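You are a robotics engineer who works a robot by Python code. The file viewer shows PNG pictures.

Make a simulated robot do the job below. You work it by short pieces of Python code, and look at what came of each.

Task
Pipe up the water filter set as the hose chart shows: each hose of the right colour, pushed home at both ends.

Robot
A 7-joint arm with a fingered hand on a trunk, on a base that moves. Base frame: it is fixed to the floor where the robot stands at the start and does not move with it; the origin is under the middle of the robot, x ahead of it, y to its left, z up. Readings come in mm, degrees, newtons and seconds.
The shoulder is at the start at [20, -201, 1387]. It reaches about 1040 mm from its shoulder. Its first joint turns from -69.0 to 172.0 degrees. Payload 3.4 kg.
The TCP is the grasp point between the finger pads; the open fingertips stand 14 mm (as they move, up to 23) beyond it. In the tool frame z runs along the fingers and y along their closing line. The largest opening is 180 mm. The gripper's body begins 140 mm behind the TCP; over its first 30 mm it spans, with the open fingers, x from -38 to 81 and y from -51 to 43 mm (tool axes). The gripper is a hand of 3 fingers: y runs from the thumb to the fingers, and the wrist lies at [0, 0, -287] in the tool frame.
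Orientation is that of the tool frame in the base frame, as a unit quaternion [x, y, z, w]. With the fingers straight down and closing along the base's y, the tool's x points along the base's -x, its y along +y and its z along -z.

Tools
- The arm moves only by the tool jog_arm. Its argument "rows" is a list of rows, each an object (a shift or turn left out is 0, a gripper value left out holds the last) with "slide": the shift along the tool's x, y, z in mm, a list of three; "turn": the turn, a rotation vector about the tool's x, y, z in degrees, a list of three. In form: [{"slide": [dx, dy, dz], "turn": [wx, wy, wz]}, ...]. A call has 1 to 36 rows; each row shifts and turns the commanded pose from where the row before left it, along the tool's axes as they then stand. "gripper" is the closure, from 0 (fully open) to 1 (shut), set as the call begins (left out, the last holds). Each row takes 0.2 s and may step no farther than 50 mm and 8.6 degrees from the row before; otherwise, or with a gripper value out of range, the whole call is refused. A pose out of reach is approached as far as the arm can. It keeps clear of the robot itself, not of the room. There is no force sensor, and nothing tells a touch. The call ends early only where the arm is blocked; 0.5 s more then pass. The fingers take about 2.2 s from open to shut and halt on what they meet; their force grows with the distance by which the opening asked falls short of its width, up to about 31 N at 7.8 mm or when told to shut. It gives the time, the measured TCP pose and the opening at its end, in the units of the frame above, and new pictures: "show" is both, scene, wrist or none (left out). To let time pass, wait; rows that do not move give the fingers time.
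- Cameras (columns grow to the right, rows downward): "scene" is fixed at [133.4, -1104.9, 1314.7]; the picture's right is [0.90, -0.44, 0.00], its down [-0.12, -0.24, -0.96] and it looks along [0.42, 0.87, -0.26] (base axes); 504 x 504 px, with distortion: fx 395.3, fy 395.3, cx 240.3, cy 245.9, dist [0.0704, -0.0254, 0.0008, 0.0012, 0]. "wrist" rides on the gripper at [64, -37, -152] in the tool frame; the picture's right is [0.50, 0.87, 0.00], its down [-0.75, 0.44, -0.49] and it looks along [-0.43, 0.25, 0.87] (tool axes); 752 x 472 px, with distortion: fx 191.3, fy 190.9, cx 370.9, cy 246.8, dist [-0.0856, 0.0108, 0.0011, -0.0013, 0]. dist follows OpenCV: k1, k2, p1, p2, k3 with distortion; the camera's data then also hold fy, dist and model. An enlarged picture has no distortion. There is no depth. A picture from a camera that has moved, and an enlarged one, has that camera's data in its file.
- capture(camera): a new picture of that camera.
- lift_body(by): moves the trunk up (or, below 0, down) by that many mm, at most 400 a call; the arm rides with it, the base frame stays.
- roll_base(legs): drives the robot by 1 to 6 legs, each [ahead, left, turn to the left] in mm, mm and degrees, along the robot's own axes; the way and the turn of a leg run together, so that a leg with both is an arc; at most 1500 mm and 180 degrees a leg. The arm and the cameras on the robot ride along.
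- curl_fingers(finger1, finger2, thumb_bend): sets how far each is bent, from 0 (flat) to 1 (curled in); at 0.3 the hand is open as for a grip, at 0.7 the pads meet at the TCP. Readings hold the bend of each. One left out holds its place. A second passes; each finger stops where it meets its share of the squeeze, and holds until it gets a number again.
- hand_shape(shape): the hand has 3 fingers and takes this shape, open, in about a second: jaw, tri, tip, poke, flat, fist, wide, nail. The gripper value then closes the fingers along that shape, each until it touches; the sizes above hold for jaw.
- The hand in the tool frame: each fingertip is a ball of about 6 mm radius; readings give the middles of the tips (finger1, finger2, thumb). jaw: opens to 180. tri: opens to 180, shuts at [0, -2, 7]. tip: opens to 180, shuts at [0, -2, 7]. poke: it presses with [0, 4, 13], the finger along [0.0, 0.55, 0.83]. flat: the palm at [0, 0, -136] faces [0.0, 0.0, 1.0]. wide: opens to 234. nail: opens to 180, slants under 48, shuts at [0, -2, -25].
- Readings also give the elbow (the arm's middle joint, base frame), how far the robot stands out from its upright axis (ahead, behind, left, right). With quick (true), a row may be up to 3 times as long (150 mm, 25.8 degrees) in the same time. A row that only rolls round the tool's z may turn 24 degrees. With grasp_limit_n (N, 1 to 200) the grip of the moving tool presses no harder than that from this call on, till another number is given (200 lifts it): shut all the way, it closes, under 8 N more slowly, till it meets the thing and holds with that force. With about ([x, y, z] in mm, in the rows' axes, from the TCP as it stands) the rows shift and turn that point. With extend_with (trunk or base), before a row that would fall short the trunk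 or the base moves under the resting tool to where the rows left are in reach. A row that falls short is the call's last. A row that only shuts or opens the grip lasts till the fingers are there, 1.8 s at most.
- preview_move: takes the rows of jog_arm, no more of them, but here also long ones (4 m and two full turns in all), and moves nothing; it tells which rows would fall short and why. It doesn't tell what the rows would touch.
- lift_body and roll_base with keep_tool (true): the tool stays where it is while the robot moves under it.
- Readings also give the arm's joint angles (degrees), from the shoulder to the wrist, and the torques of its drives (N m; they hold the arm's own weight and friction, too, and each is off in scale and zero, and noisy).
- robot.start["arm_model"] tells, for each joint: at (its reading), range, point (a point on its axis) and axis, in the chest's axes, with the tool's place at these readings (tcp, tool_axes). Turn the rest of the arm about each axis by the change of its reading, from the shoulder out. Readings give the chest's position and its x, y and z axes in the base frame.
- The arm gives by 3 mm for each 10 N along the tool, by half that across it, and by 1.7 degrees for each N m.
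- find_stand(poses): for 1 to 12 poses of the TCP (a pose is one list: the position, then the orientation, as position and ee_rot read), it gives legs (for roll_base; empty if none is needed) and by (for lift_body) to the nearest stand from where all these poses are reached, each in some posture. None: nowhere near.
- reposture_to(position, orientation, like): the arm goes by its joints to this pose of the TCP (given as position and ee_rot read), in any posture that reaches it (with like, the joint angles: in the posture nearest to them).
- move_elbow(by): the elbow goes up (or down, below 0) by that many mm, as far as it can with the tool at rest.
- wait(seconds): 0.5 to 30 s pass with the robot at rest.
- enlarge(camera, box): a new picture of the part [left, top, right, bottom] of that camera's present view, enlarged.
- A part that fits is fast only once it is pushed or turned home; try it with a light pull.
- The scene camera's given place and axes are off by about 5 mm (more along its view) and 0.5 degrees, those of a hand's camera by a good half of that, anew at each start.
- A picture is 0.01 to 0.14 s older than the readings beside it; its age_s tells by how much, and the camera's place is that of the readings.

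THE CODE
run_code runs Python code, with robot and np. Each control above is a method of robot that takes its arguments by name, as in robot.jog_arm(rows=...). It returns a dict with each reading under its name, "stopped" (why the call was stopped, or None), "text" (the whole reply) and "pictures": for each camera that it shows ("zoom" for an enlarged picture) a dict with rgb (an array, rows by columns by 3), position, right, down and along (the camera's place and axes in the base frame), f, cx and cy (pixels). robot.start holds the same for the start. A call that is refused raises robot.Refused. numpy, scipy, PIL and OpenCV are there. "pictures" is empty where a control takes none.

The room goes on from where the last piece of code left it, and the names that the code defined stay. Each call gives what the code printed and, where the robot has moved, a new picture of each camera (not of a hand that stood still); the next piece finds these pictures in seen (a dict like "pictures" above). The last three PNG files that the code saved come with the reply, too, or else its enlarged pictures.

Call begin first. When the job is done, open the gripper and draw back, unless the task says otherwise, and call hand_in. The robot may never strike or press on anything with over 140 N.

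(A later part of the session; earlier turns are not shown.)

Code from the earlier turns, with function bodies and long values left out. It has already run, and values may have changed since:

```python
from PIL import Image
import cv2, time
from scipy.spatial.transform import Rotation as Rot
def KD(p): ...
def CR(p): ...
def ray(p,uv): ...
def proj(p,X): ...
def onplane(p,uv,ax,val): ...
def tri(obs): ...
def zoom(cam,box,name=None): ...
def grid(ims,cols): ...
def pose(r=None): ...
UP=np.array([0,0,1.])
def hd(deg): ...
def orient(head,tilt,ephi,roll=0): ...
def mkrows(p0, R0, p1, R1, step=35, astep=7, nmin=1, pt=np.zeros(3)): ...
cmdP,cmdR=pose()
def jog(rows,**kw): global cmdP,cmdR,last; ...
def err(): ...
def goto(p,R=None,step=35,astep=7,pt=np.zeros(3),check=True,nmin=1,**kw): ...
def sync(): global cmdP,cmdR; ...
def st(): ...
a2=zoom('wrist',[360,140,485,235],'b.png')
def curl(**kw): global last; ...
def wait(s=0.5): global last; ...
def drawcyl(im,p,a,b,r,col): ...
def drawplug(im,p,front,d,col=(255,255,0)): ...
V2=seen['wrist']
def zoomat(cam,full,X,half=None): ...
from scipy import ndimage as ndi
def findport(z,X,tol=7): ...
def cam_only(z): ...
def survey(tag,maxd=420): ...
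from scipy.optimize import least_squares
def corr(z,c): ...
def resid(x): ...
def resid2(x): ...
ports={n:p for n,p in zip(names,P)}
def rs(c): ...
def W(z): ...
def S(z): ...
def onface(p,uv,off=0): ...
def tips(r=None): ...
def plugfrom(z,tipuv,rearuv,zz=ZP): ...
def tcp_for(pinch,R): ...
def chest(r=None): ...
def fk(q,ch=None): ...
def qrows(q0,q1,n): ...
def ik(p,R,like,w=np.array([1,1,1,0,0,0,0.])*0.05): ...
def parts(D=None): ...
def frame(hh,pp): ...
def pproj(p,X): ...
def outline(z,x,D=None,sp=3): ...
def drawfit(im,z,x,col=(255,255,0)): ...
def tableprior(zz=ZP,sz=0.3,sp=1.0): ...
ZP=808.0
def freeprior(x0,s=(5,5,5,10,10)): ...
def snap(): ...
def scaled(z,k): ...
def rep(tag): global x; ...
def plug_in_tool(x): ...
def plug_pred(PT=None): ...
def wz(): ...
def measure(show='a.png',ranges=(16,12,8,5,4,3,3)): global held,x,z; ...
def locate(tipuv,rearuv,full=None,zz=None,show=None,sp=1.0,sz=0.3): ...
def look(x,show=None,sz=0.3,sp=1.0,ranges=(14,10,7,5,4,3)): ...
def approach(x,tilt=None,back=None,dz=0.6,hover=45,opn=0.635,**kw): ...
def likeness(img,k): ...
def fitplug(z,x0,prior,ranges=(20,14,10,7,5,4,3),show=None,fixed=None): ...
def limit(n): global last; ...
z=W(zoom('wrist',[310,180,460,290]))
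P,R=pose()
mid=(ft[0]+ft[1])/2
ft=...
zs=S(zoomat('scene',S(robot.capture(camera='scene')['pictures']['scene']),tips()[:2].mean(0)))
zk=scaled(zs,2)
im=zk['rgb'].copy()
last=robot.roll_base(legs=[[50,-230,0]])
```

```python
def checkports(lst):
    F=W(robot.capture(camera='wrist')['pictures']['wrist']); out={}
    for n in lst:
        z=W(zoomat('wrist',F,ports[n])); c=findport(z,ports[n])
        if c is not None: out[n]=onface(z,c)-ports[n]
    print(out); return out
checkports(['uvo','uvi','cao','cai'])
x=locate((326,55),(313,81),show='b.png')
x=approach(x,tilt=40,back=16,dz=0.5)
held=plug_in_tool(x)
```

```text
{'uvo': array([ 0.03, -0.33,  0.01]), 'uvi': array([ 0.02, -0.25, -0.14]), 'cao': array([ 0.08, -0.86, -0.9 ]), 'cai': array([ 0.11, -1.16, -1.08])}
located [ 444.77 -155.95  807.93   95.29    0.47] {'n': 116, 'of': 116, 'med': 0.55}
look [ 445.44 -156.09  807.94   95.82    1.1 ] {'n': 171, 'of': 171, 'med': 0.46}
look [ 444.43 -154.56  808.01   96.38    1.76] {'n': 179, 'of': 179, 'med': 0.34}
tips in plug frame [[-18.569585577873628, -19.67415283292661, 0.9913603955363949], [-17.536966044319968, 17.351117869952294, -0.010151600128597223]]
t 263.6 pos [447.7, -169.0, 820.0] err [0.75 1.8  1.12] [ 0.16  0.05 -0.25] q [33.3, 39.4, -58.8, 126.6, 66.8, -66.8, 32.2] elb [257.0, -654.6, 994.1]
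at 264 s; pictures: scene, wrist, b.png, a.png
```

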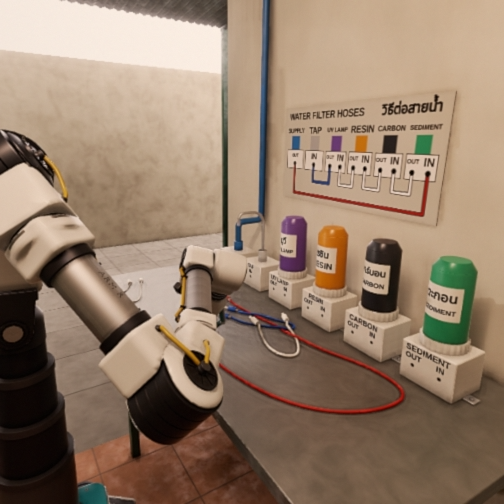

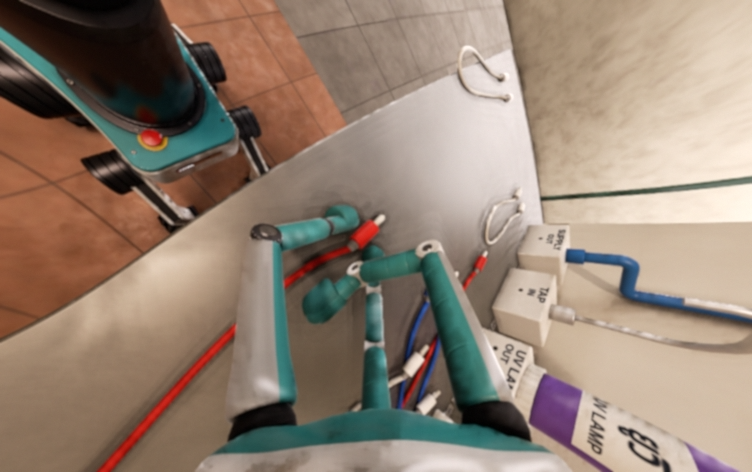

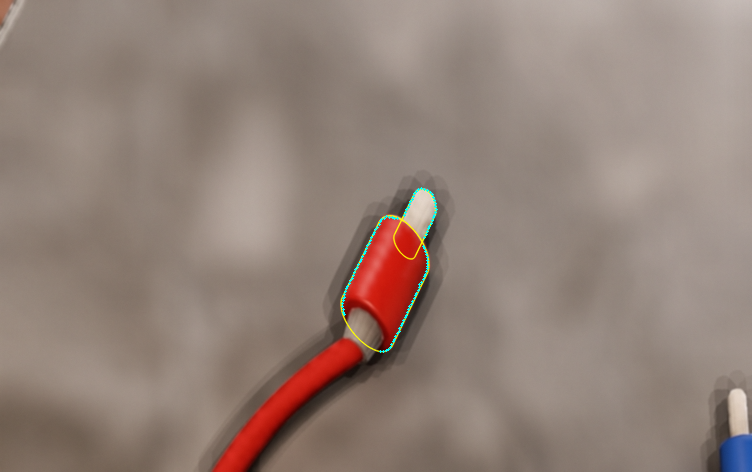

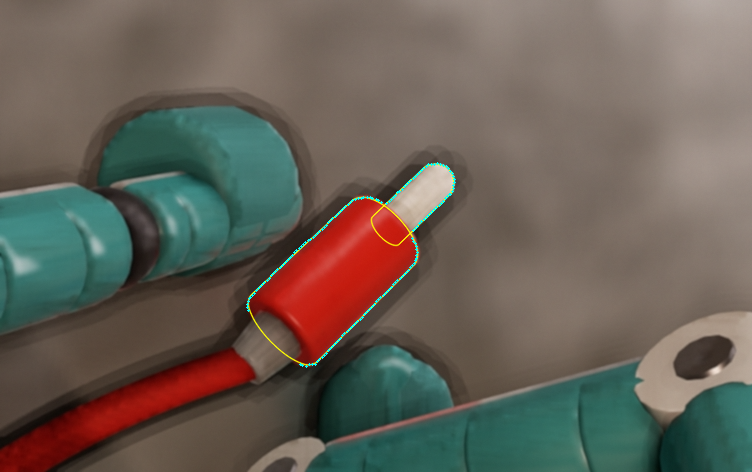

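```python
def sep():
    ft=np.array(last['fingertips']); return round(float(np.linalg.norm(ft[1]-ft[2])),1)
def pinch(steps=((0.655,-1.2),(0.665,-0.7),(0.675,0),(0.682,0)),show='b.png'):
    A=[]
    for bb,dz in steps:
        curl(finger2=bb,thumb_bend=bb)
        if dz: goto(cmdP+[0,0,dz],check=False)
        print(bb,last['fingertips'][1:],sep(),tips()[1:,2]); measure(None); A.append(z['rgb'][100:440,130:560])
    Image.fromarray(grid(A,2)).save(show)
pinch()
goto(cmdP+[0,0,14],check=False,step=4); measure(); print(sep())
```

```text
0.655 [[-15.4, 9.2, 6.7], [0.3, -16.4, 6.3]] 30.0 [808.23 809.  ]
plug [ 447.78 -155.67  807.13   93.57    1.35] {'n': 157, 'of': 180, 'med': 0.48} tool [ 2.47  2.34 18.7 ] tilt 39.9 az 32.5
0.665 [[-12.8, 8.1, 6.7], [0.1, -16.3, 6.9]] 27.6 [808.95 808.07]
plug [ 446.38 -153.66  806.96   93.54    1.65] {'n': 126, 'of': 180, 'med': 0.47} tool [ 4.53  2.   19.81] tilt 39.6 az 32.6
0.675 [[-15.1, 8.0, 5.6], [-0.7, -10.1, 9.4]] 23.4 [808.34 807.68]
plug [ 449.34 -154.    808.14   98.01    2.58] {'n': 28, 'of': 183, 'med': 0.71} tool [ 3.49  4.69 18.51] tilt 38.7 az 26.9
0.682 [[-16.2, 7.1, 4.8], [0.4, -9.6, 9.4]] 24.0 [808.89 809.39]
plug [ 446.66 -153.46  809.52  103.76    1.36] {'n': 35, 'of': 183, 'med': 0.72} tool [ 4.45  5.07 18.79] tilt 39.5 az 19.5
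plug [ 445.57 -150.08  823.66  104.66    3.95] {'n': 29, 'of': 186, 'med': 0.64} tool [ 8.32  5.91 19.52] tilt 36.8 az 18.6
24.0
at 273 s; pictures: scene, wrist, b.png, a.png
```

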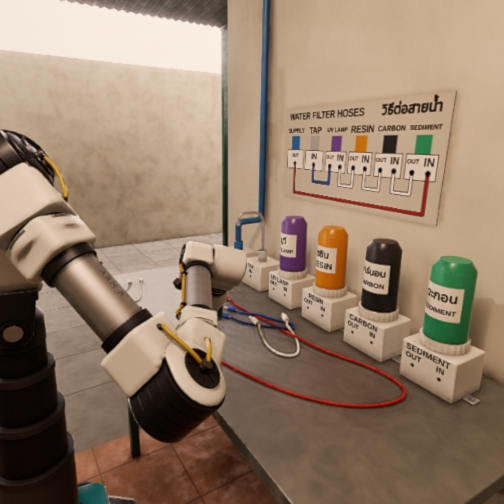

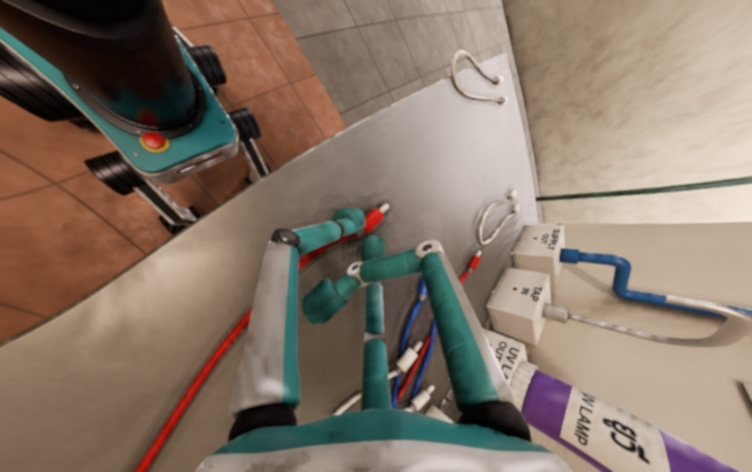

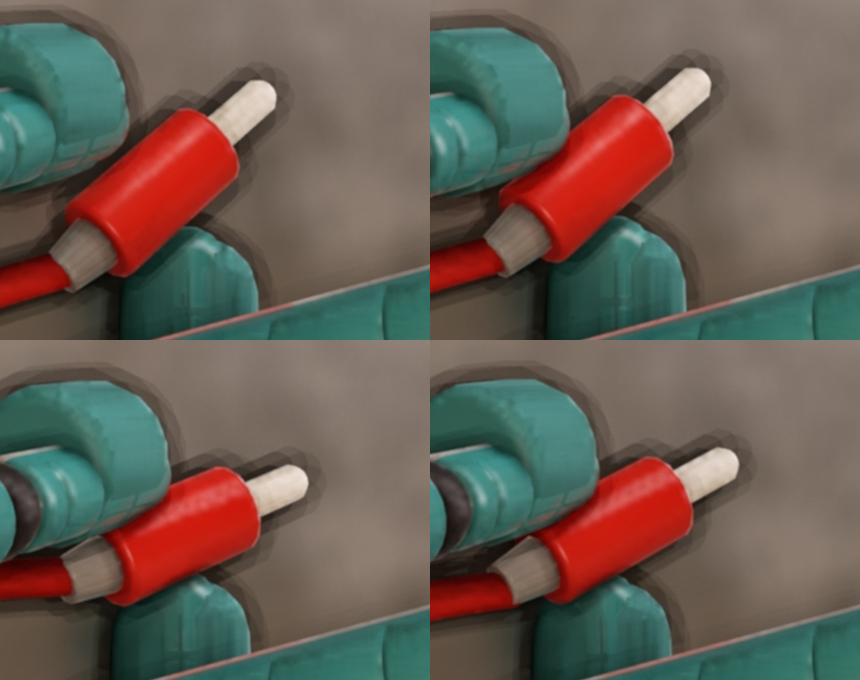

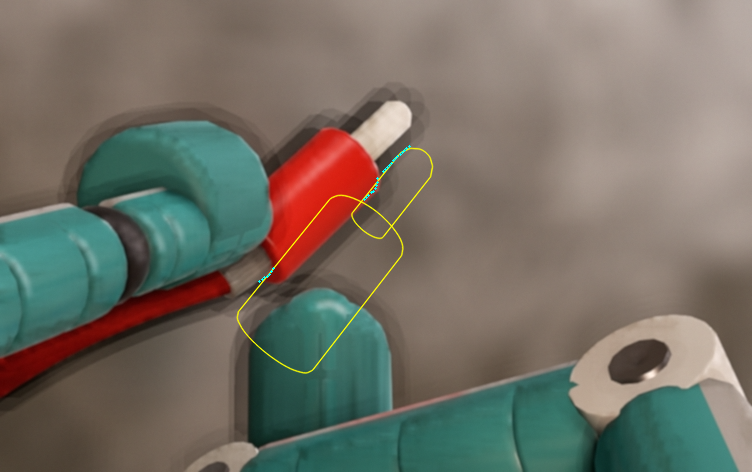

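```python
def softsync(k=0.5):
    global cmdP,cmdR
    p,R=pose(); cmdP=cmdP+k*(p-cmdP); cmdR=Rot.from_rotvec(k*(R*cmdR.inv()).as_rotvec())*cmdR
def approach(x,tilt=35,back=15,dz=1.6,hover=45,opn=0.635,**kw):
    global held
    def tgt(x,up):
        R=orient(x[3],tilt+x[4],30); return tcp_for(x[:3]-back*frame(x[3],x[4])[:,0]+[0,0,up],R),R
    p_=x[4]
    if hover: sync(); goto(*tgt(x,hover)); sync()
    curl(finger2=opn,thumb_bend=opn); softsync()
    goto(*tgt(x,14),step=15); wait(); softsync(); x=look(x,'a.png',**kw); x[4]=p_
    goto(*tgt(x,dz+2.5),check=False,nmin=4); wait(); softsync(); x=look(x,'a.png',**kw); x[4]=p_
    goto(*tgt(x,dz+1.5),check=False); curl(finger2=0.652,thumb_bend=0.652); softsync(0.35)
    goto(*tgt(x,dz),check=False); wait(); x=look(x,'a.png',**kw)
    print('tips in plug frame',((tips()[1:]-x[:3])@frame(x[3],x[4])).round(1).tolist()); st(); held=plug_in_tool(x); return x
curl(finger2=0.635,thumb_bend=0.635)
x=locate((389,204),(365,229),show='b.png')
x=approach(x,hover=None)
pinch(steps=((0.668,0),(0.677,0),(0.685,0)))
```

```text
located [ 440.14 -137.26  807.88   95.65    0.5 ] {'n': 152, 'of': 161, 'med': 0.4}
look [ 440.05 -135.38  807.96   95.83    0.45] {'n': 175, 'of': 175, 'med': 0.54}
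look [ 441.67 -137.89  807.94   96.35    0.75] {'n': 184, 'of': 184, 'med': 0.41}
look [ 439.7  -136.69  807.99   96.05    0.87] {'n': 171, 'of': 184, 'med': 0.49}
tips in plug frame [[-16.1, -16.4, 2.9], [-16.2, 12.7, 2.9]]
t 280.8 pos [442.8, -149.9, 821.0] err [-0.29  0.65  1.02] [0.   0.   0.09] q [36.8, 34.4, -62.8, 126.6, 61.6, -73.5, 38.4] elb [283.8, -626.9, 992.1]
0.668 [[-12.6, 8.4, 7.6], [0.1, -16.2, 7.0]] 27.7 [811.01 810.75]
plug [ 439.66 -136.59  807.74   96.22    1.38] {'n': 142, 'of': 187, 'med': 0.49} tool [ 3.67  0.24 18.76] tilt 34.1 az 30.3
0.677 [[-11.0, 6.6, 6.7], [-0.5, -13.8, 7.0]] 22.9 [811.93 811.04]
plug [ 439.7  -135.98  808.56   96.21    2.48] {'n': 126, 'of': 187, 'med': 0.51} tool [ 4.5   0.84 18.36] tilt 33.0 az 30.3
0.685 [[-9.7, 7.8, 9.2], [-0.4, -10.0, 8.2]] 20.1 [811.2  811.52]
plug [ 439.42 -133.3   807.11  102.24    1.97] {'n': 124, 'of': 188, 'med': 0.51} tool [ 5.56  1.24 21.3 ] tilt 33.3 az 23.1
at 284 s; pictures: scene, wrist, a.png, b.png
```

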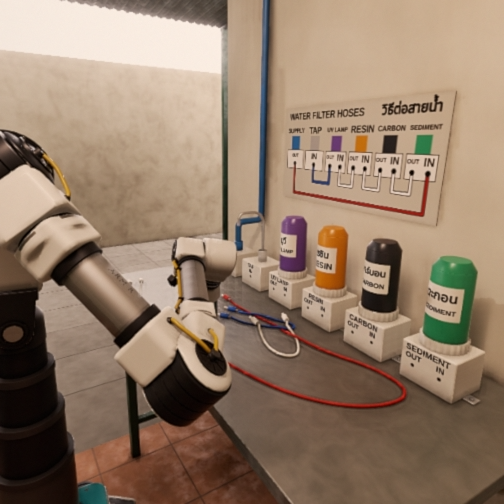

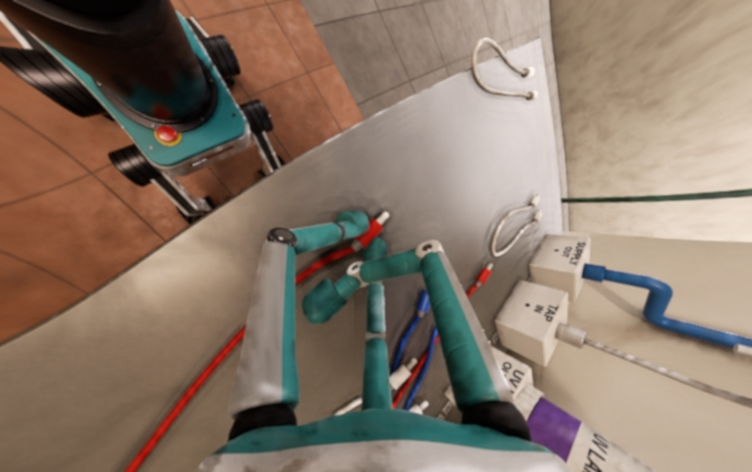

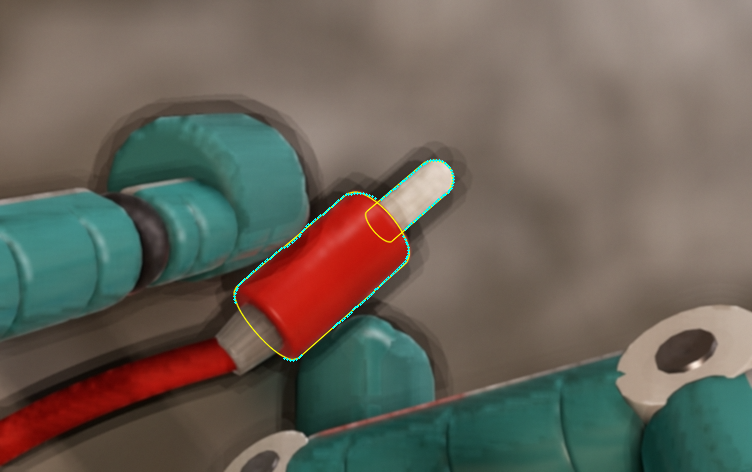

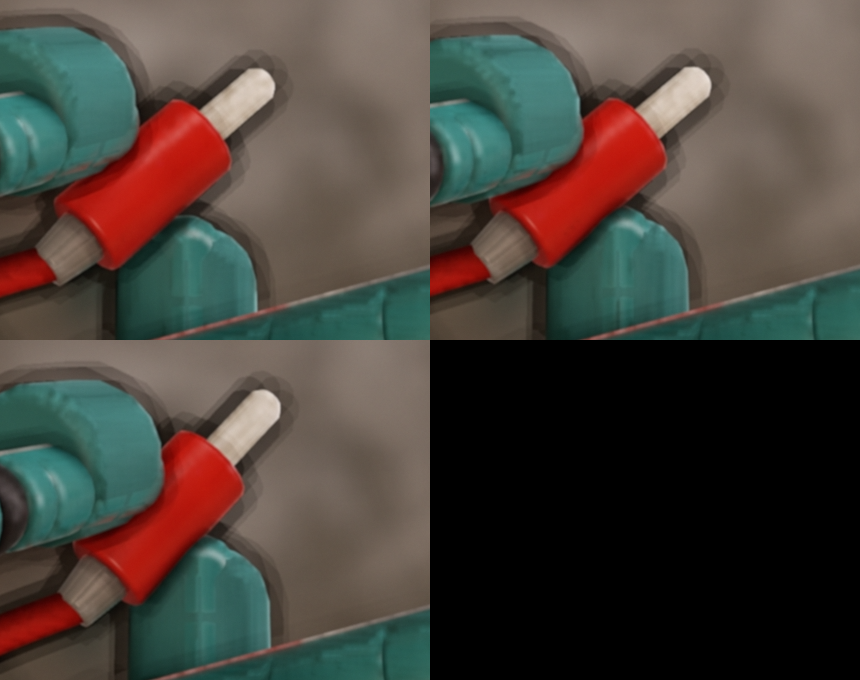

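```python
def gripinfo():
    ft=np.array(last['fingertips']); f,d=held; m=(ft[1]+ft[2])/2-f
    u=-np.array([0,0,1.])+d*d[2]; u/=np.linalg.norm(u)
    print('  back %.1f above %.1f side %.1f sep %.1f'%(-m@d,m@u,m@np.cross(u,d),sep()))
def pinch(steps,show='b.png'):
    A=[]
    for bb,dz in steps:
        if dz: goto(cmdP+[0,0,dz],check=False)
        if bb: curl(finger2=bb,thumb_bend=bb)
        print(bb,last['fingertips'][1:],tips()[1:,2],last['joint torques'][:4]); measure(None); gripinfo(); A.append(z['rgb'][100:440,130:560])
    Image.fromarray(grid(A,2)).save(show)
curl(finger2=0.655,thumb_bend=0.655); measure(None)
goto(cmdP+1.5*hd(96),check=False)
pinch([(0.668,-2.0),(0.677,0),(0.685,0),(None,4)])
```

```text
plug [ 438.66 -133.46  806.24  102.1     3.  ] {'n': 174, 'of': 187, 'med': 0.6} tool [ 5.55  0.58 21.78] tilt 32.3 az 23.3
0.668 [[-13.9, 6.8, 7.7], [0.2, -17.1, 7.1]] [807.41 808.06] [14.89, 3.06, 6.73, 4.99]
plug [ 437.73 -133.8   806.36  100.47    1.72] {'n': 158, 'of': 187, 'med': 0.39} tool [ 6.47 -0.75 18.89] tilt 33.7 az 25.2
  back 18.0 above 1.8 side -1.7 sep 27.8
0.677 [[-12.7, 3.1, 5.8], [-0.2, -18.3, 5.1]] [807.77 808.48] [15.02, 2.96, 7.23, 5.68]
plug [ 435.28 -135.32  806.22  104.41    1.94] {'n': 139, 'of': 193, 'med': 0.47} tool [ 6.67 -2.31 17.78] tilt 33.2 az 20.5
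  back 18.6 above 2.6 side 0.4 sep 24.8
0.685 [[-7.1, 5.8, 8.1], [0.0, -15.1, 5.7]] [809.5  809.01] [15.19, 2.4, 7.3, 5.52]
plug [ 433.91 -132.08  808.47  116.05    1.18] {'n': 131, 'of': 196, 'med': 0.41} tool [10.94 -0.95 18.13] tilt 32.0 az 6.7
  back 18.5 above 1.7 side 2.0 sep 22.2
None [[-18.6, -2.0, 5.6], [0.2, 2.4, 2.4]] [808.93 822.25] [14.09, 3.88, 5.88, 4.47]
few edges
plug [ 434.35 -131.67  813.85  116.1     1.11] {'n': 4, 'med': 9} tool [10.94 -0.95 18.13] tilt 32.0 az 6.7
  back 24.3 above 1.4 side -3.5 sep 19.6
at 292 s; pictures: scene, wrist, b.png
```

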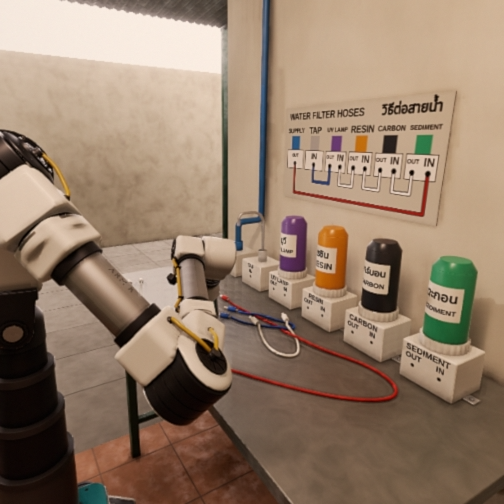

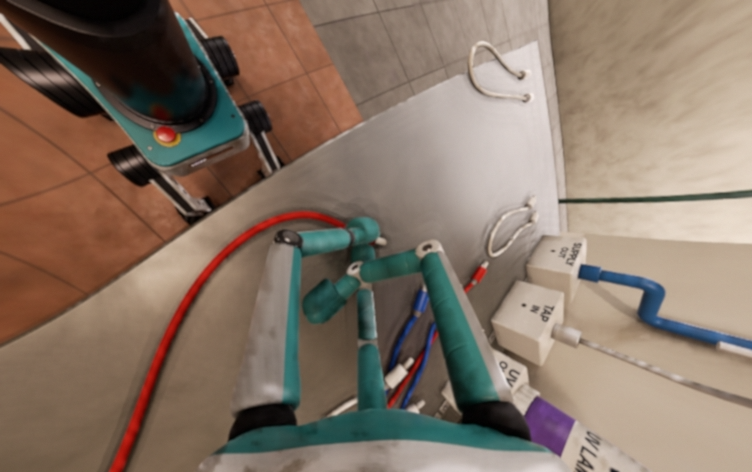

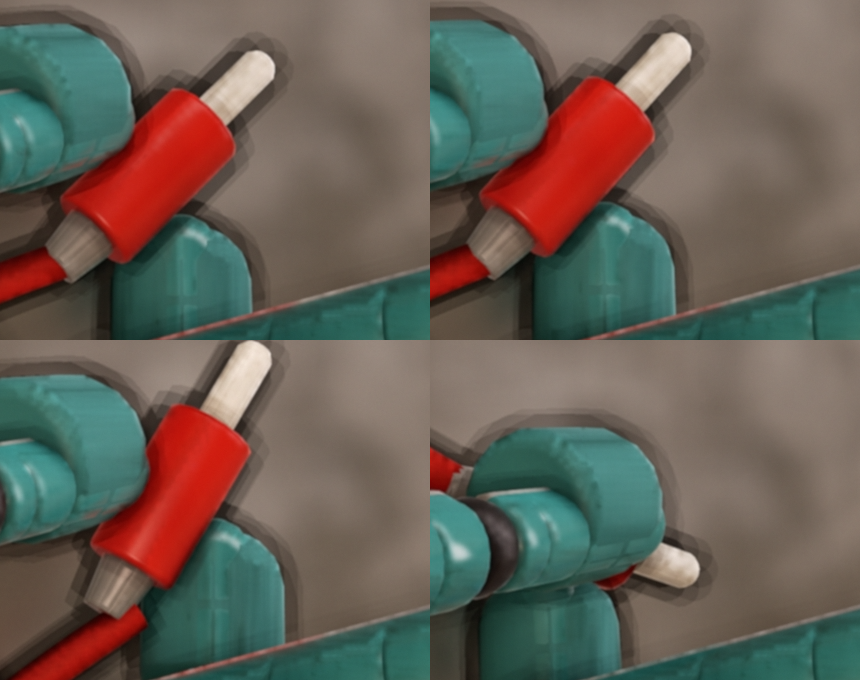

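```python
curl(finger2=0.62,thumb_bend=0.62); goto(cmdP+[0,0,30],check=False,step=10); wait(1.0); print(last['fingertips'])
limit(5)
z=wz(); Image.fromarray(z['rgb']).save('a.png')
```

```text
[[-38.3, -22.4, -69.2], [-21.8, 11.8, 6.8], [0.0, -25.1, 8.0]]
at 296 s; pictures: scene, wrist, a.png
```

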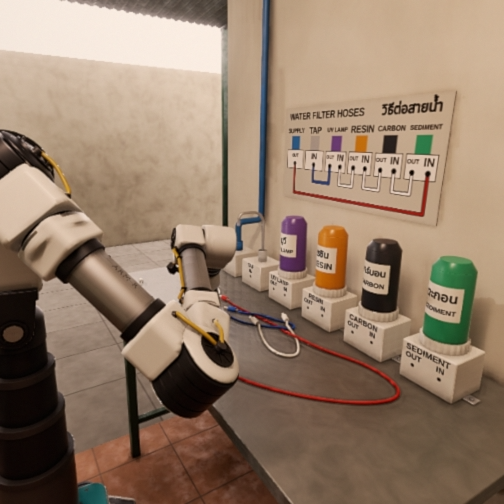

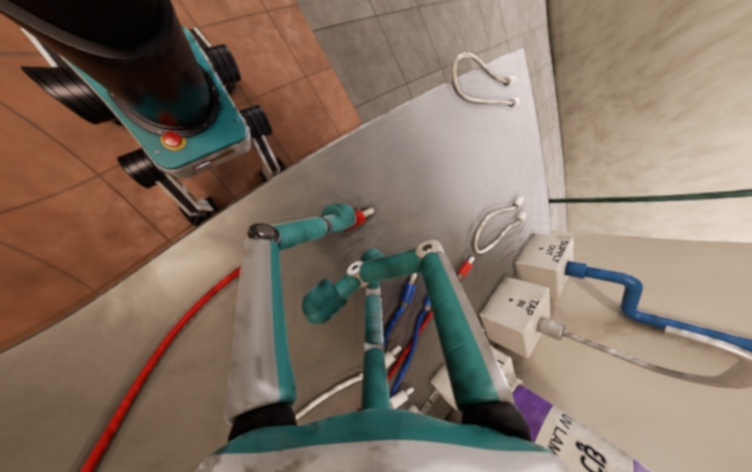

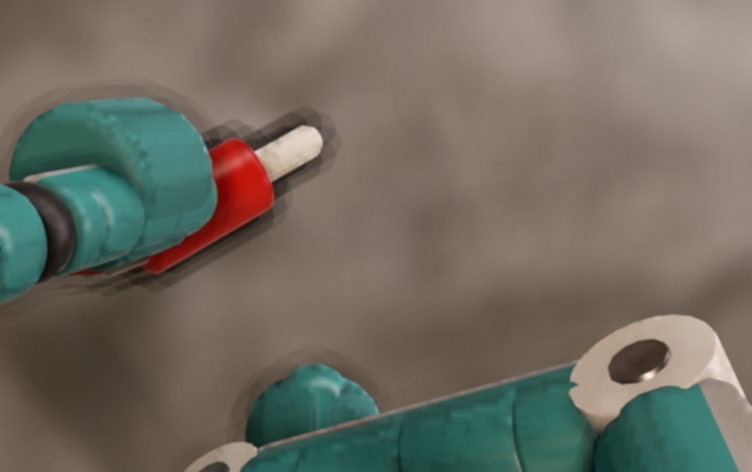

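```python
x=locate((374,210),(341,225),show='b.png')
limit(200); x=approach(x,hover=None,tilt=33,back=14,dz=0.6); limit(6)
def pinch2(steps,show='b.png'):
    A=[]
    for f2,th,dz in steps:
        if dz: goto(cmdP+[0,0,dz],check=False,step=4)
        if f2: curl(finger2=f2,thumb_bend=th); wait(0.5)
        print(f2,th,last['fingertips'][1:],tips()[1:,2],last['joint torques'][:4]); measure(None); gripinfo(); A.append(z['rgb'][100:440,130:560])
    Image.fromarray(grid(A,2)).save(show)
pinch2([(0.668,0.668,0),(0.68,0.677,0),(0.70,0.68,0),(None,None,8)])
```

```text
located [ 432.27 -129.83  807.99   85.82    0.66] {'n': 119, 'of': 159, 'med': 0.48}
look [ 432.43 -129.16  808.08   86.84    0.38] {'n': 178, 'of': 178, 'med': 0.54}
look [ 431.67 -130.26  808.18   86.99    0.72] {'n': 185, 'of': 185, 'med': 0.44}
look [ 432.41 -128.46  808.28   87.06    0.9 ] {'n': 159, 'of': 187, 'med': 0.58}
tips in plug frame [[-16.7, -16.4, -0.1], [-16.9, 16.2, 0.2]]
t 303.3 pos [431.0, -141.3, 819.2] err [-0.08  0.35  0.08] [-0.02 -0.11 -0.12] q [33.2, 33.2, -64.8, 131.1, 49.3, -75.3, 52.1] elb [264.7, -620.3, 972.2]
0.668 0.668 [[-12.7, 8.2, 7.1], [0.3, -16.1, 7.9]] [809.49 808.28] [14.01, 2.02, 6.74, 6.11]
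plug [ 430.38 -127.33  808.69   87.84    0.87] {'n': 131, 'of': 188, 'med': 0.56} tool [ 5.69  1.67 16.46] tilt 32.8 az 28.8
  back 15.9 above 0.4 side -0.8 sep 27.6
0.68 0.677 [[-11.6, 6.7, 9.3], [-0.7, -12.8, 6.6]] [807.98 810.  ] [13.61, 2.15, 6.49, 5.99]
plug [ 431.53 -125.16  806.29   89.46    2.19] {'n': 148, 'of': 187, 'med': 0.47} tool [ 5.57  2.69 19.86] tilt 31.4 az 27.1
  back 17.3 above 3.4 side -0.2 sep 22.5
0.7 0.68 [[-10.7, 8.8, 9.1], [0.1, -13.2, 9.3]] [809.15 808.03] [13.89, 1.86, 6.58, 5.85]
plug [ 430.81 -124.4   806.94   91.17    0.95] {'n': 126, 'of': 187, 'med': 0.51} tool [ 6.75  2.59 19.71] tilt 32.6 az 24.9
  back 16.6 above 1.9 side -0.7 sep 24.5
None None [[-11.2, 7.4, 9.7], [0.1, -13.2, 9.3]] [815.82 815.83] [14.6, 1.4, 7.12, 5.8]
plug [ 432.86 -124.46  813.1    88.88    4.09] {'n': 143, 'of': 188, 'med': 0.51} tool [ 5.1   3.32 20.98] tilt 29.5 az 27.7
  back 16.4 above 3.9 side 0.6 sep 23.5
at 310 s; pictures: scene, wrist, a.png, b.png
```

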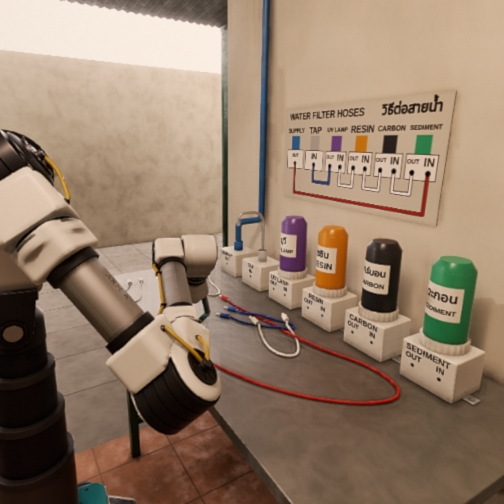

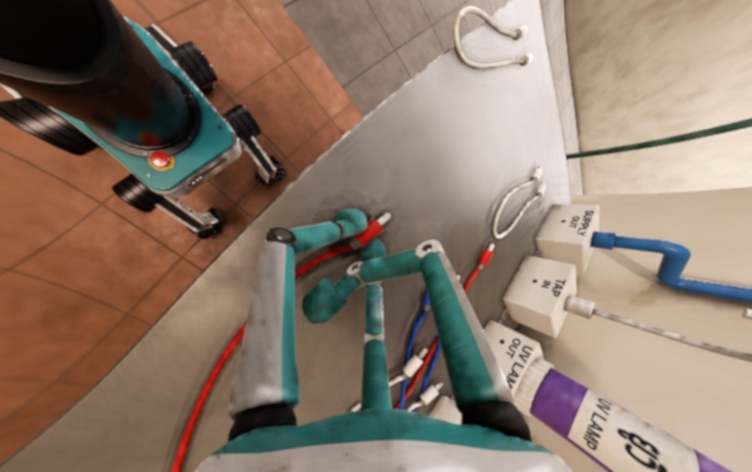

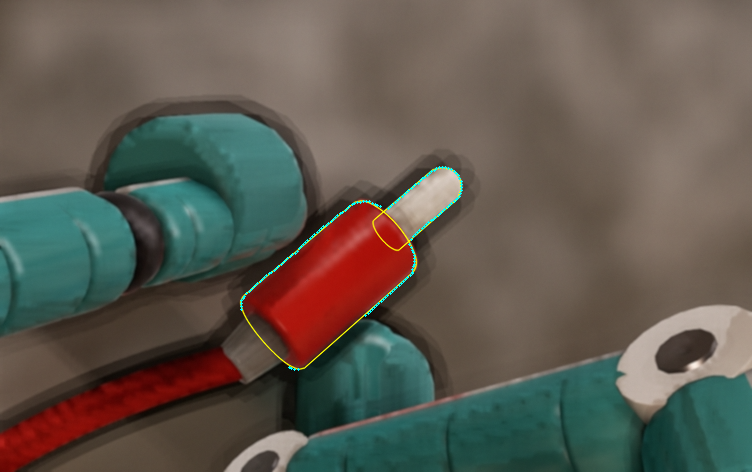

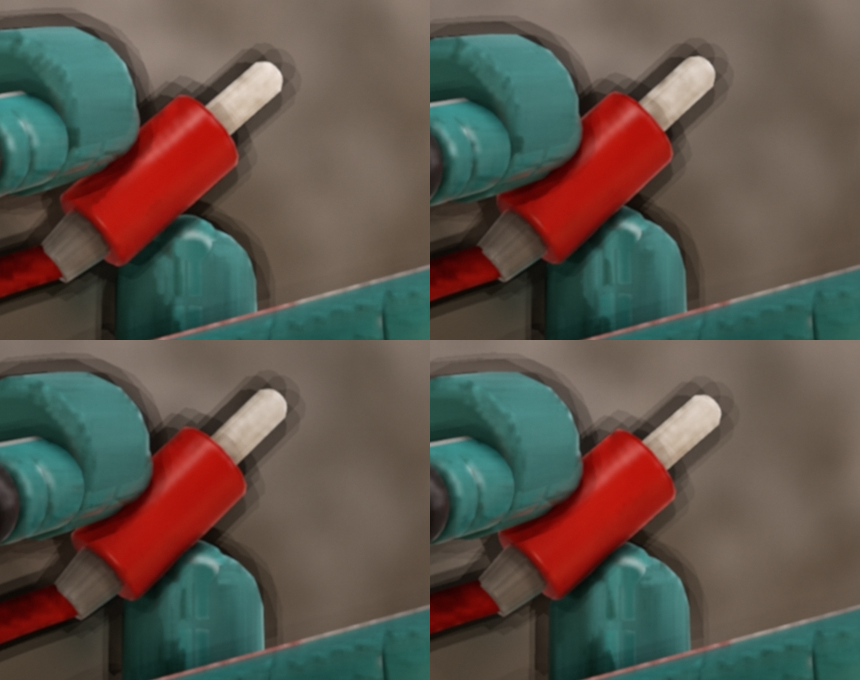

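```python
F=W(V2)
pts=[(297,210),(335,203),(370,193),(400,184),(440,180),(470,181),(505,169),(535,151),(565,144),(592,151),(604,170),(595,193),(565,207),(525,213),(480,213),(440,217),(400,222),(365,227),(330,234),(303,232)]
Pp=np.array([onplane(F,u,2,804) for u in pts]); print('red length',np.linalg.norm(np.diff(Pp,axis=0),axis=1).sum())
A=[]
def rec(tag):
    print(tag,last['fingertips'][1:]); measure(None); gripinfo(); A.append(z['rgb'][100:440,130:560])
limit(9); curl(finger2=0.70); wait(1); rec('lim9')
goto(cmdP+[10,0,24],check=False,step=6); rec('up'); wait(3); rec('3s'); wait(6); rec('9s')
Image.fromarray(grid(A,2)).save('b.png')
```

```text
red length 1230.534694918573
lim9 [[-11.3, 8.3, 8.8], [-0.3, -11.8, 7.4]]
plug [ 433.81 -122.71  811.31   91.85    7.17] {'n': 141, 'of': 187, 'med': 0.43} tool [ 5.09  4.18 23.41] tilt 26.3 az 24.5
  back 17.9 above 8.2 side 0.9 sep 23.0
up [[-11.3, 8.3, 8.8], [-0.3, -11.8, 7.4]]
plug [ 443.31 -121.76  836.42   92.35   10.09] {'n': 138, 'of': 189, 'med': 0.41} tool [ 7.42  3.71 23.1 ] tilt 23.6 az 24.1
  back 19.1 above 8.0 side -0.4 sep 23.0
3s [[-11.3, 8.3, 8.8], [-0.3, -11.8, 7.4]]
plug [ 443.32 -122.2   836.79   92.31   10.75] {'n': 137, 'of': 190, 'med': 0.4} tool [ 7.58  3.82 22.83] tilt 22.7 az 24.2
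  back 19.1 above 8.0 side -0.4 sep 23.0
9s [[-11.3, 8.3, 8.8], [-0.3, -11.8, 7.4]]
plug [ 443.34 -122.19  836.79   92.35   10.79] {'n': 135, 'of': 190, 'med': 0.41} tool [ 7.59  3.84 22.84] tilt 22.7 az 24.2
  back 19.1 above 8.0 side -0.4 sep 23.0
at 323 s; pictures: scene, wrist, b.png
```

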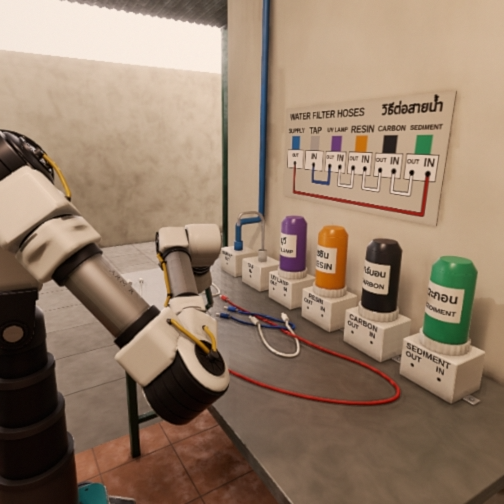

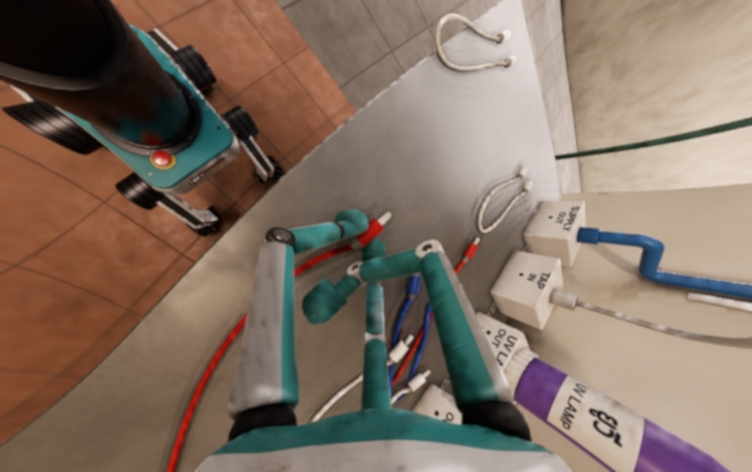

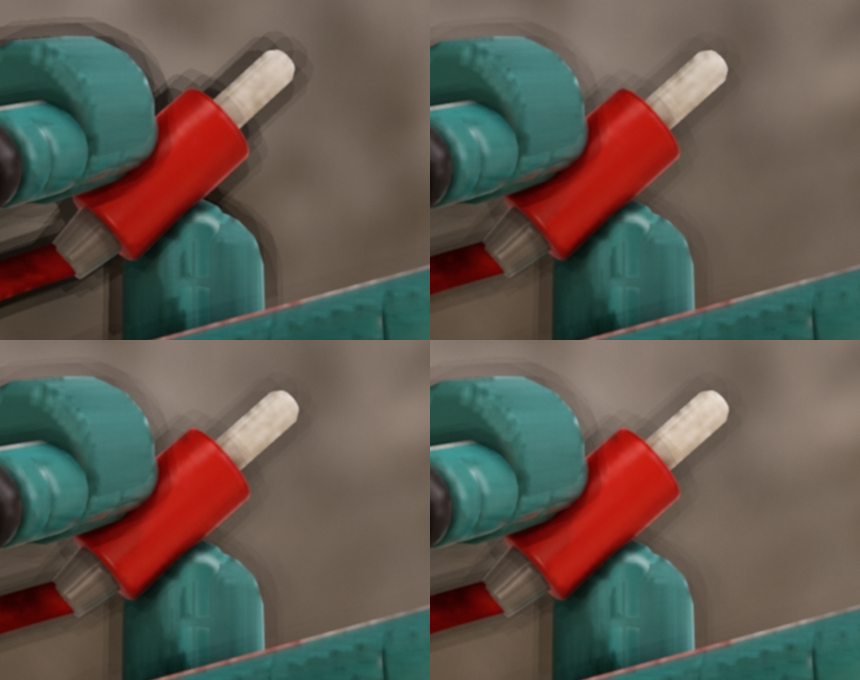

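```python
def fitplug(z,x0,prior,ranges=(20,14,10,7,5,4,-2.5,-2,-2),show=None,wt=0.35):
    img=cv2.GaussianBlur(z['rgb'].astype(np.float32),(0,0),1.0); x=np.array(x0,float)
    r_,g_,b_=[img[...,i] for i in range(3)]
    green=ndi.binary_dilation((g_>r_*1.2+4)&(b_<g_*1.15),iterations=4)
    LK=[likeness(img,0),likeness(img,1)]; H,Wd=green.shape; PS=parts(); AL=np.vstack(PS[:2]); E=[]
    for rg in ranges:
        fine=rg<0; rg=abs(rg)
        Sx,_=outline(z,x); E=[]; ts=np.arange(-rg-1,rg+1.01,0.5)
        for k,a,b,t,u,n in Sx:
            if not(2<u[0]<Wd-3 and 2<u[1]<H-3) or green[int(u[1]),int(u[0])]: continue
            q=u+ts[:,None]*n; tv=np.array([-n[1],n[0]])
            def prof(I): return sum(ndi.map_coordinates(I,[(q+o*tv)[:,1],(q+o*tv)[:,0]],order=1,mode='nearest') for o in (-1.5,0,1.5))/3
            pr=prof(LK[k]); g=(pr[:-4]-pr[4:])/2; tt=ts[2:-2]
            if fine:
                pc=np.stack([prof(img[...,c]) for c in range(3)],1); g=np.linalg.norm(pc[4:]-pc[:-4],axis=1)/2*(g>0)
            g=g*~green[np.clip(q[2:-2,1].astype(int),0,H-1),np.clip(q[2:-2,0].astype(int),0,Wd-1)]
            j=np.argmax(g*np.exp(-0.5*(tt/(1.2*rg))**2*(not fine)))
            if g[j]<2 or j in(0,len(g)-1): continue
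            den=g[j-1]-2*g[j]+g[j+1]; dt=np.clip(0.25*(g[j-1]-g[j+1])/den,-.5,.5) if den<0 else 0
            E.append((k,a,b,t,u+(tt[j]+dt)*n,n,min(1,g[j]/8)))
        if len(E)<15: print('few edges'); return x,dict(n=len(E),med=9)
        K=np.array([e[0] for e in E]);A=np.array([e[1] for e in E]);B=np.array([e[2] for e in E]);T=np.array([e[3] for e in E])[:,None]
        Q=np.array([e[4] for e in E]);N=np.array([e[5] for e in E]);Wt=np.array([e[6] for e in E])
        off=np.where(K==0,0,len(PS[0])); L=AL[A+off]*(1-T)+AL[B+off]*T; sc=max(1.0,rg/3)
        def f(y): return Wt*((pproj(z,y[:3]+L@frame(y[3],y[4]).T)-Q)*N).sum(1)
        def g(y):
            r=f(y); r=np.sign(r)*np.sqrt(2*np.log1p((r/sc)**2/2))*sc
            return np.r_[r*wt,prior(y)]
        x=least_squares(g,x).x
    info=dict(n=len(E),of=len(Sx),med=round(float(np.median(abs(f(x)))),2))
    if show:
        im=z['rgb'].copy(); drawfit(im,z,x)
        for q in Q: cv2.circle(im,(int(round(q[0])),int(round(q[1]))),1,(0,255,255),-1)
        Image.fromarray(im).save(show)
    return x,info
z=wz(); x0=plug_pred(); x,info=fitplug(z,x0,freeprior(x0,(9,9,9,20,20)),show='a.png'); held=plug_in_tool(x); print(x,info); gripinfo()
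goto(cmdP+[5,20,-31],check=False,step=8); wait()
z=wz(); x0=plug_pred(); x,info=fitplug(z,x0,freeprior(x0,(9,9,9,20,20))); held=plug_in_tool(x); print(x,info); gripinfo()
curl(finger2=0.635,thumb_bend=0.635); wait()
for up in (0,8,10,20):
    goto(cmdP+[0,0,up],check=False); wait()
    z=wz(); x,info=fitplug(z,x,freeprior(x,(9,9,9,20,20)),show='b.png'); print(x,info)
```

```text
[ 443.72 -121.67  835.89   92.21   10.92] {'n': 130, 'of': 190, 'med': 0.39}
  back 19.4 above 9.0 side -0.1 sep 23.0
[ 445.74 -105.63  809.51   90.84    3.7 ] {'n': 127, 'of': 191, 'med': 0.26}
  back 16.6 above 1.8 side -0.1 sep 23.0
[ 443.59 -105.7   807.68   94.96    0.62] {'n': 186, 'of': 189, 'med': 0.25}
[ 444.37 -105.76  807.04   95.03    0.72] {'n': 174, 'of': 182, 'med': 0.23}
[ 444.25 -104.92  807.91   95.15    0.95] {'n': 131, 'of': 175, 'med': 0.18}
[ 443.08 -104.83  807.36   94.88    1.03] {'n': 106, 'of': 163, 'med': 0.21}
at 331 s; pictures: scene, wrist, a.png, b.png
```

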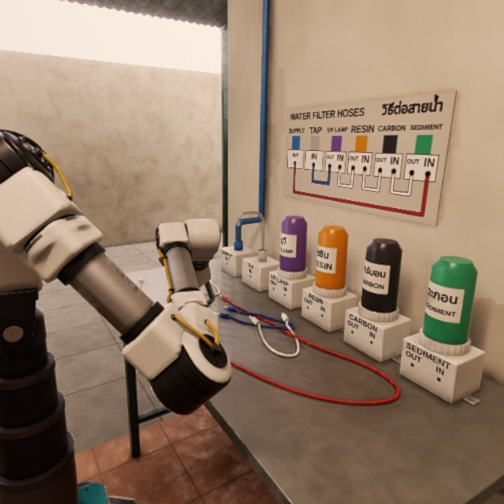

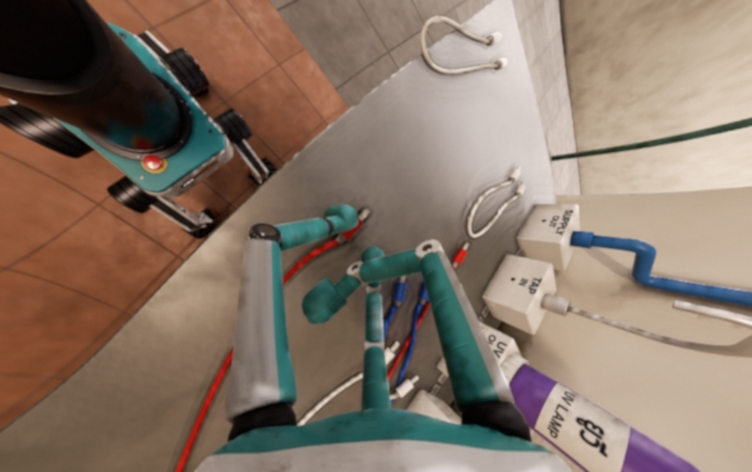

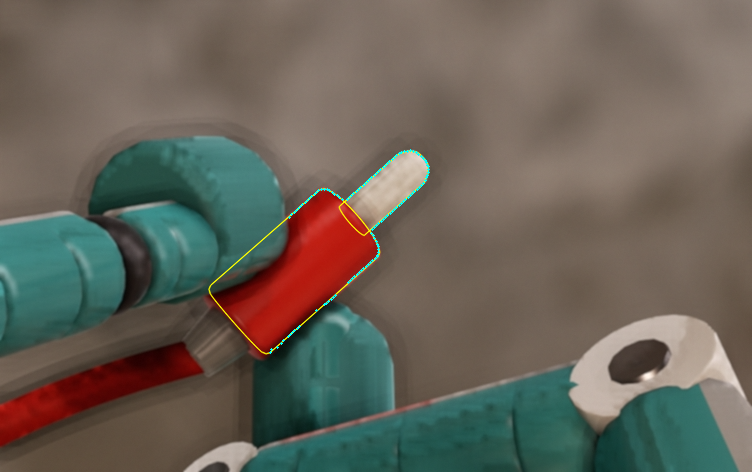

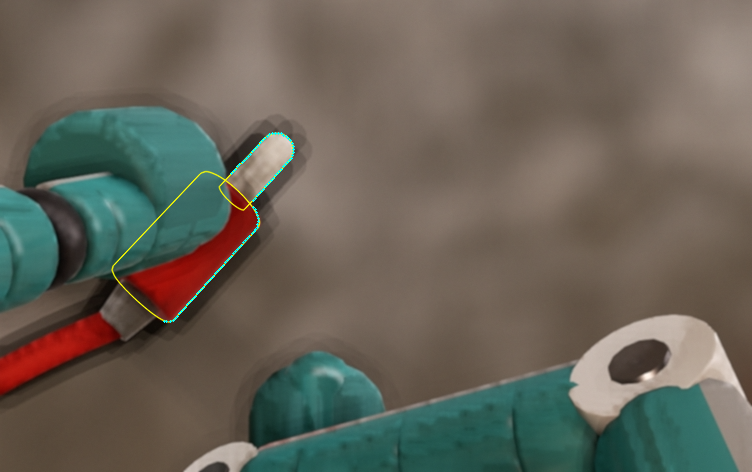

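```python
COL='white'; limit(200)
sync(); goto(cmdP+[0,0,40]); R1=orient(70,35,30)
goto(tcp_for([665,-235,880],R1),R1); wait(); st()
z=W(zoom('wrist',[290,150,450,250],'a.png'))
```

```text
t 335.7 pos [665.4, -233.4, 891.0] err [-0.42 -0.6   0.45] [0.15 0.45 0.18] q [47.9, 31.8, -50.0, 106.7, 65.6, -76.6, 46.0] elb [336.7, -614.9, 1032.5]
at 336 s; pictures: scene, wrist, a.png
```

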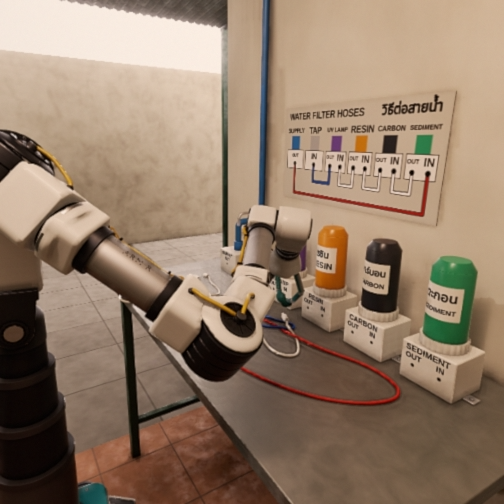

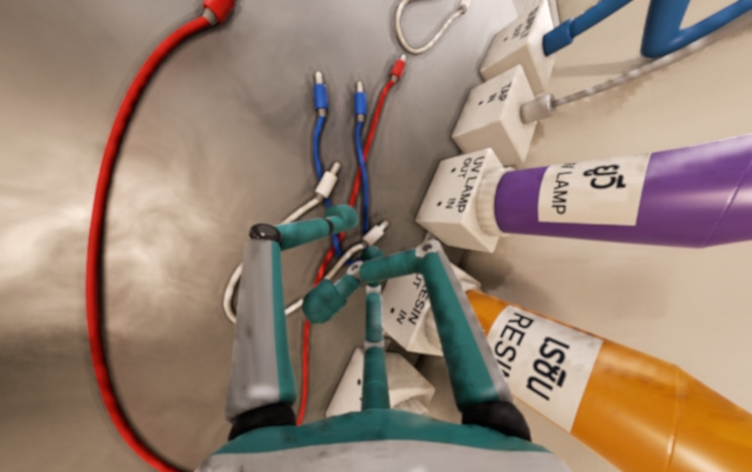

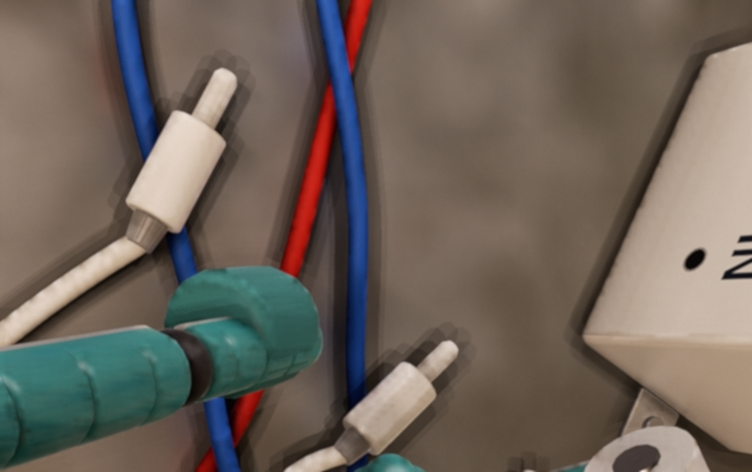

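```python
def guess(z,tipuv,rearuv,zz=ZP):
    a=onplane(z,tipuv,2,zz);b=onplane(z,rearuv,2,zz);d=(a-b)/np.linalg.norm(a-b)
    return np.r_[(a+b)/2+5*d,np.degrees(np.arctan2(d[1],d[0])),0]
x0=guess(z,(455,345),(360,437),812); x,info=fitplug(z,x0,freeprior(x0,(9,9,5,20,15)),show='a.png'); print(x,info)
zz=W(a2); x1=guess(zz,(279,63),(394,108),812); print(fitplug(zz,x1,freeprior(x1,(9,9,5,20,15)),ranges=(10,7,5,4,-2.5,-2)))
R1=orient(x[3],33,30); sync(); goto(tcp_for(x[:3]-14*hd(x[3])+[0,0,28],R1),R1); wait()
z=wz(); x,info=fitplug(z,x,freeprior(x,(9,9,5,20,15)),show='b.png'); print(x,info)
```

```text
[ 711.3  -203.12  816.85   73.77    1.31] {'n': 98, 'of': 99, 'med': 0.21}
(array([ 712.64, -204.19,  814.02,   73.74,    1.83]), {'n': 91, 'of': 91, 'med': 0.16})
[ 710.41 -203.12  816.15   73.95    1.78] {'n': 124, 'of': 170, 'med': 0.08}
at 337 s; pictures: scene, wrist, a.png, b.png
```

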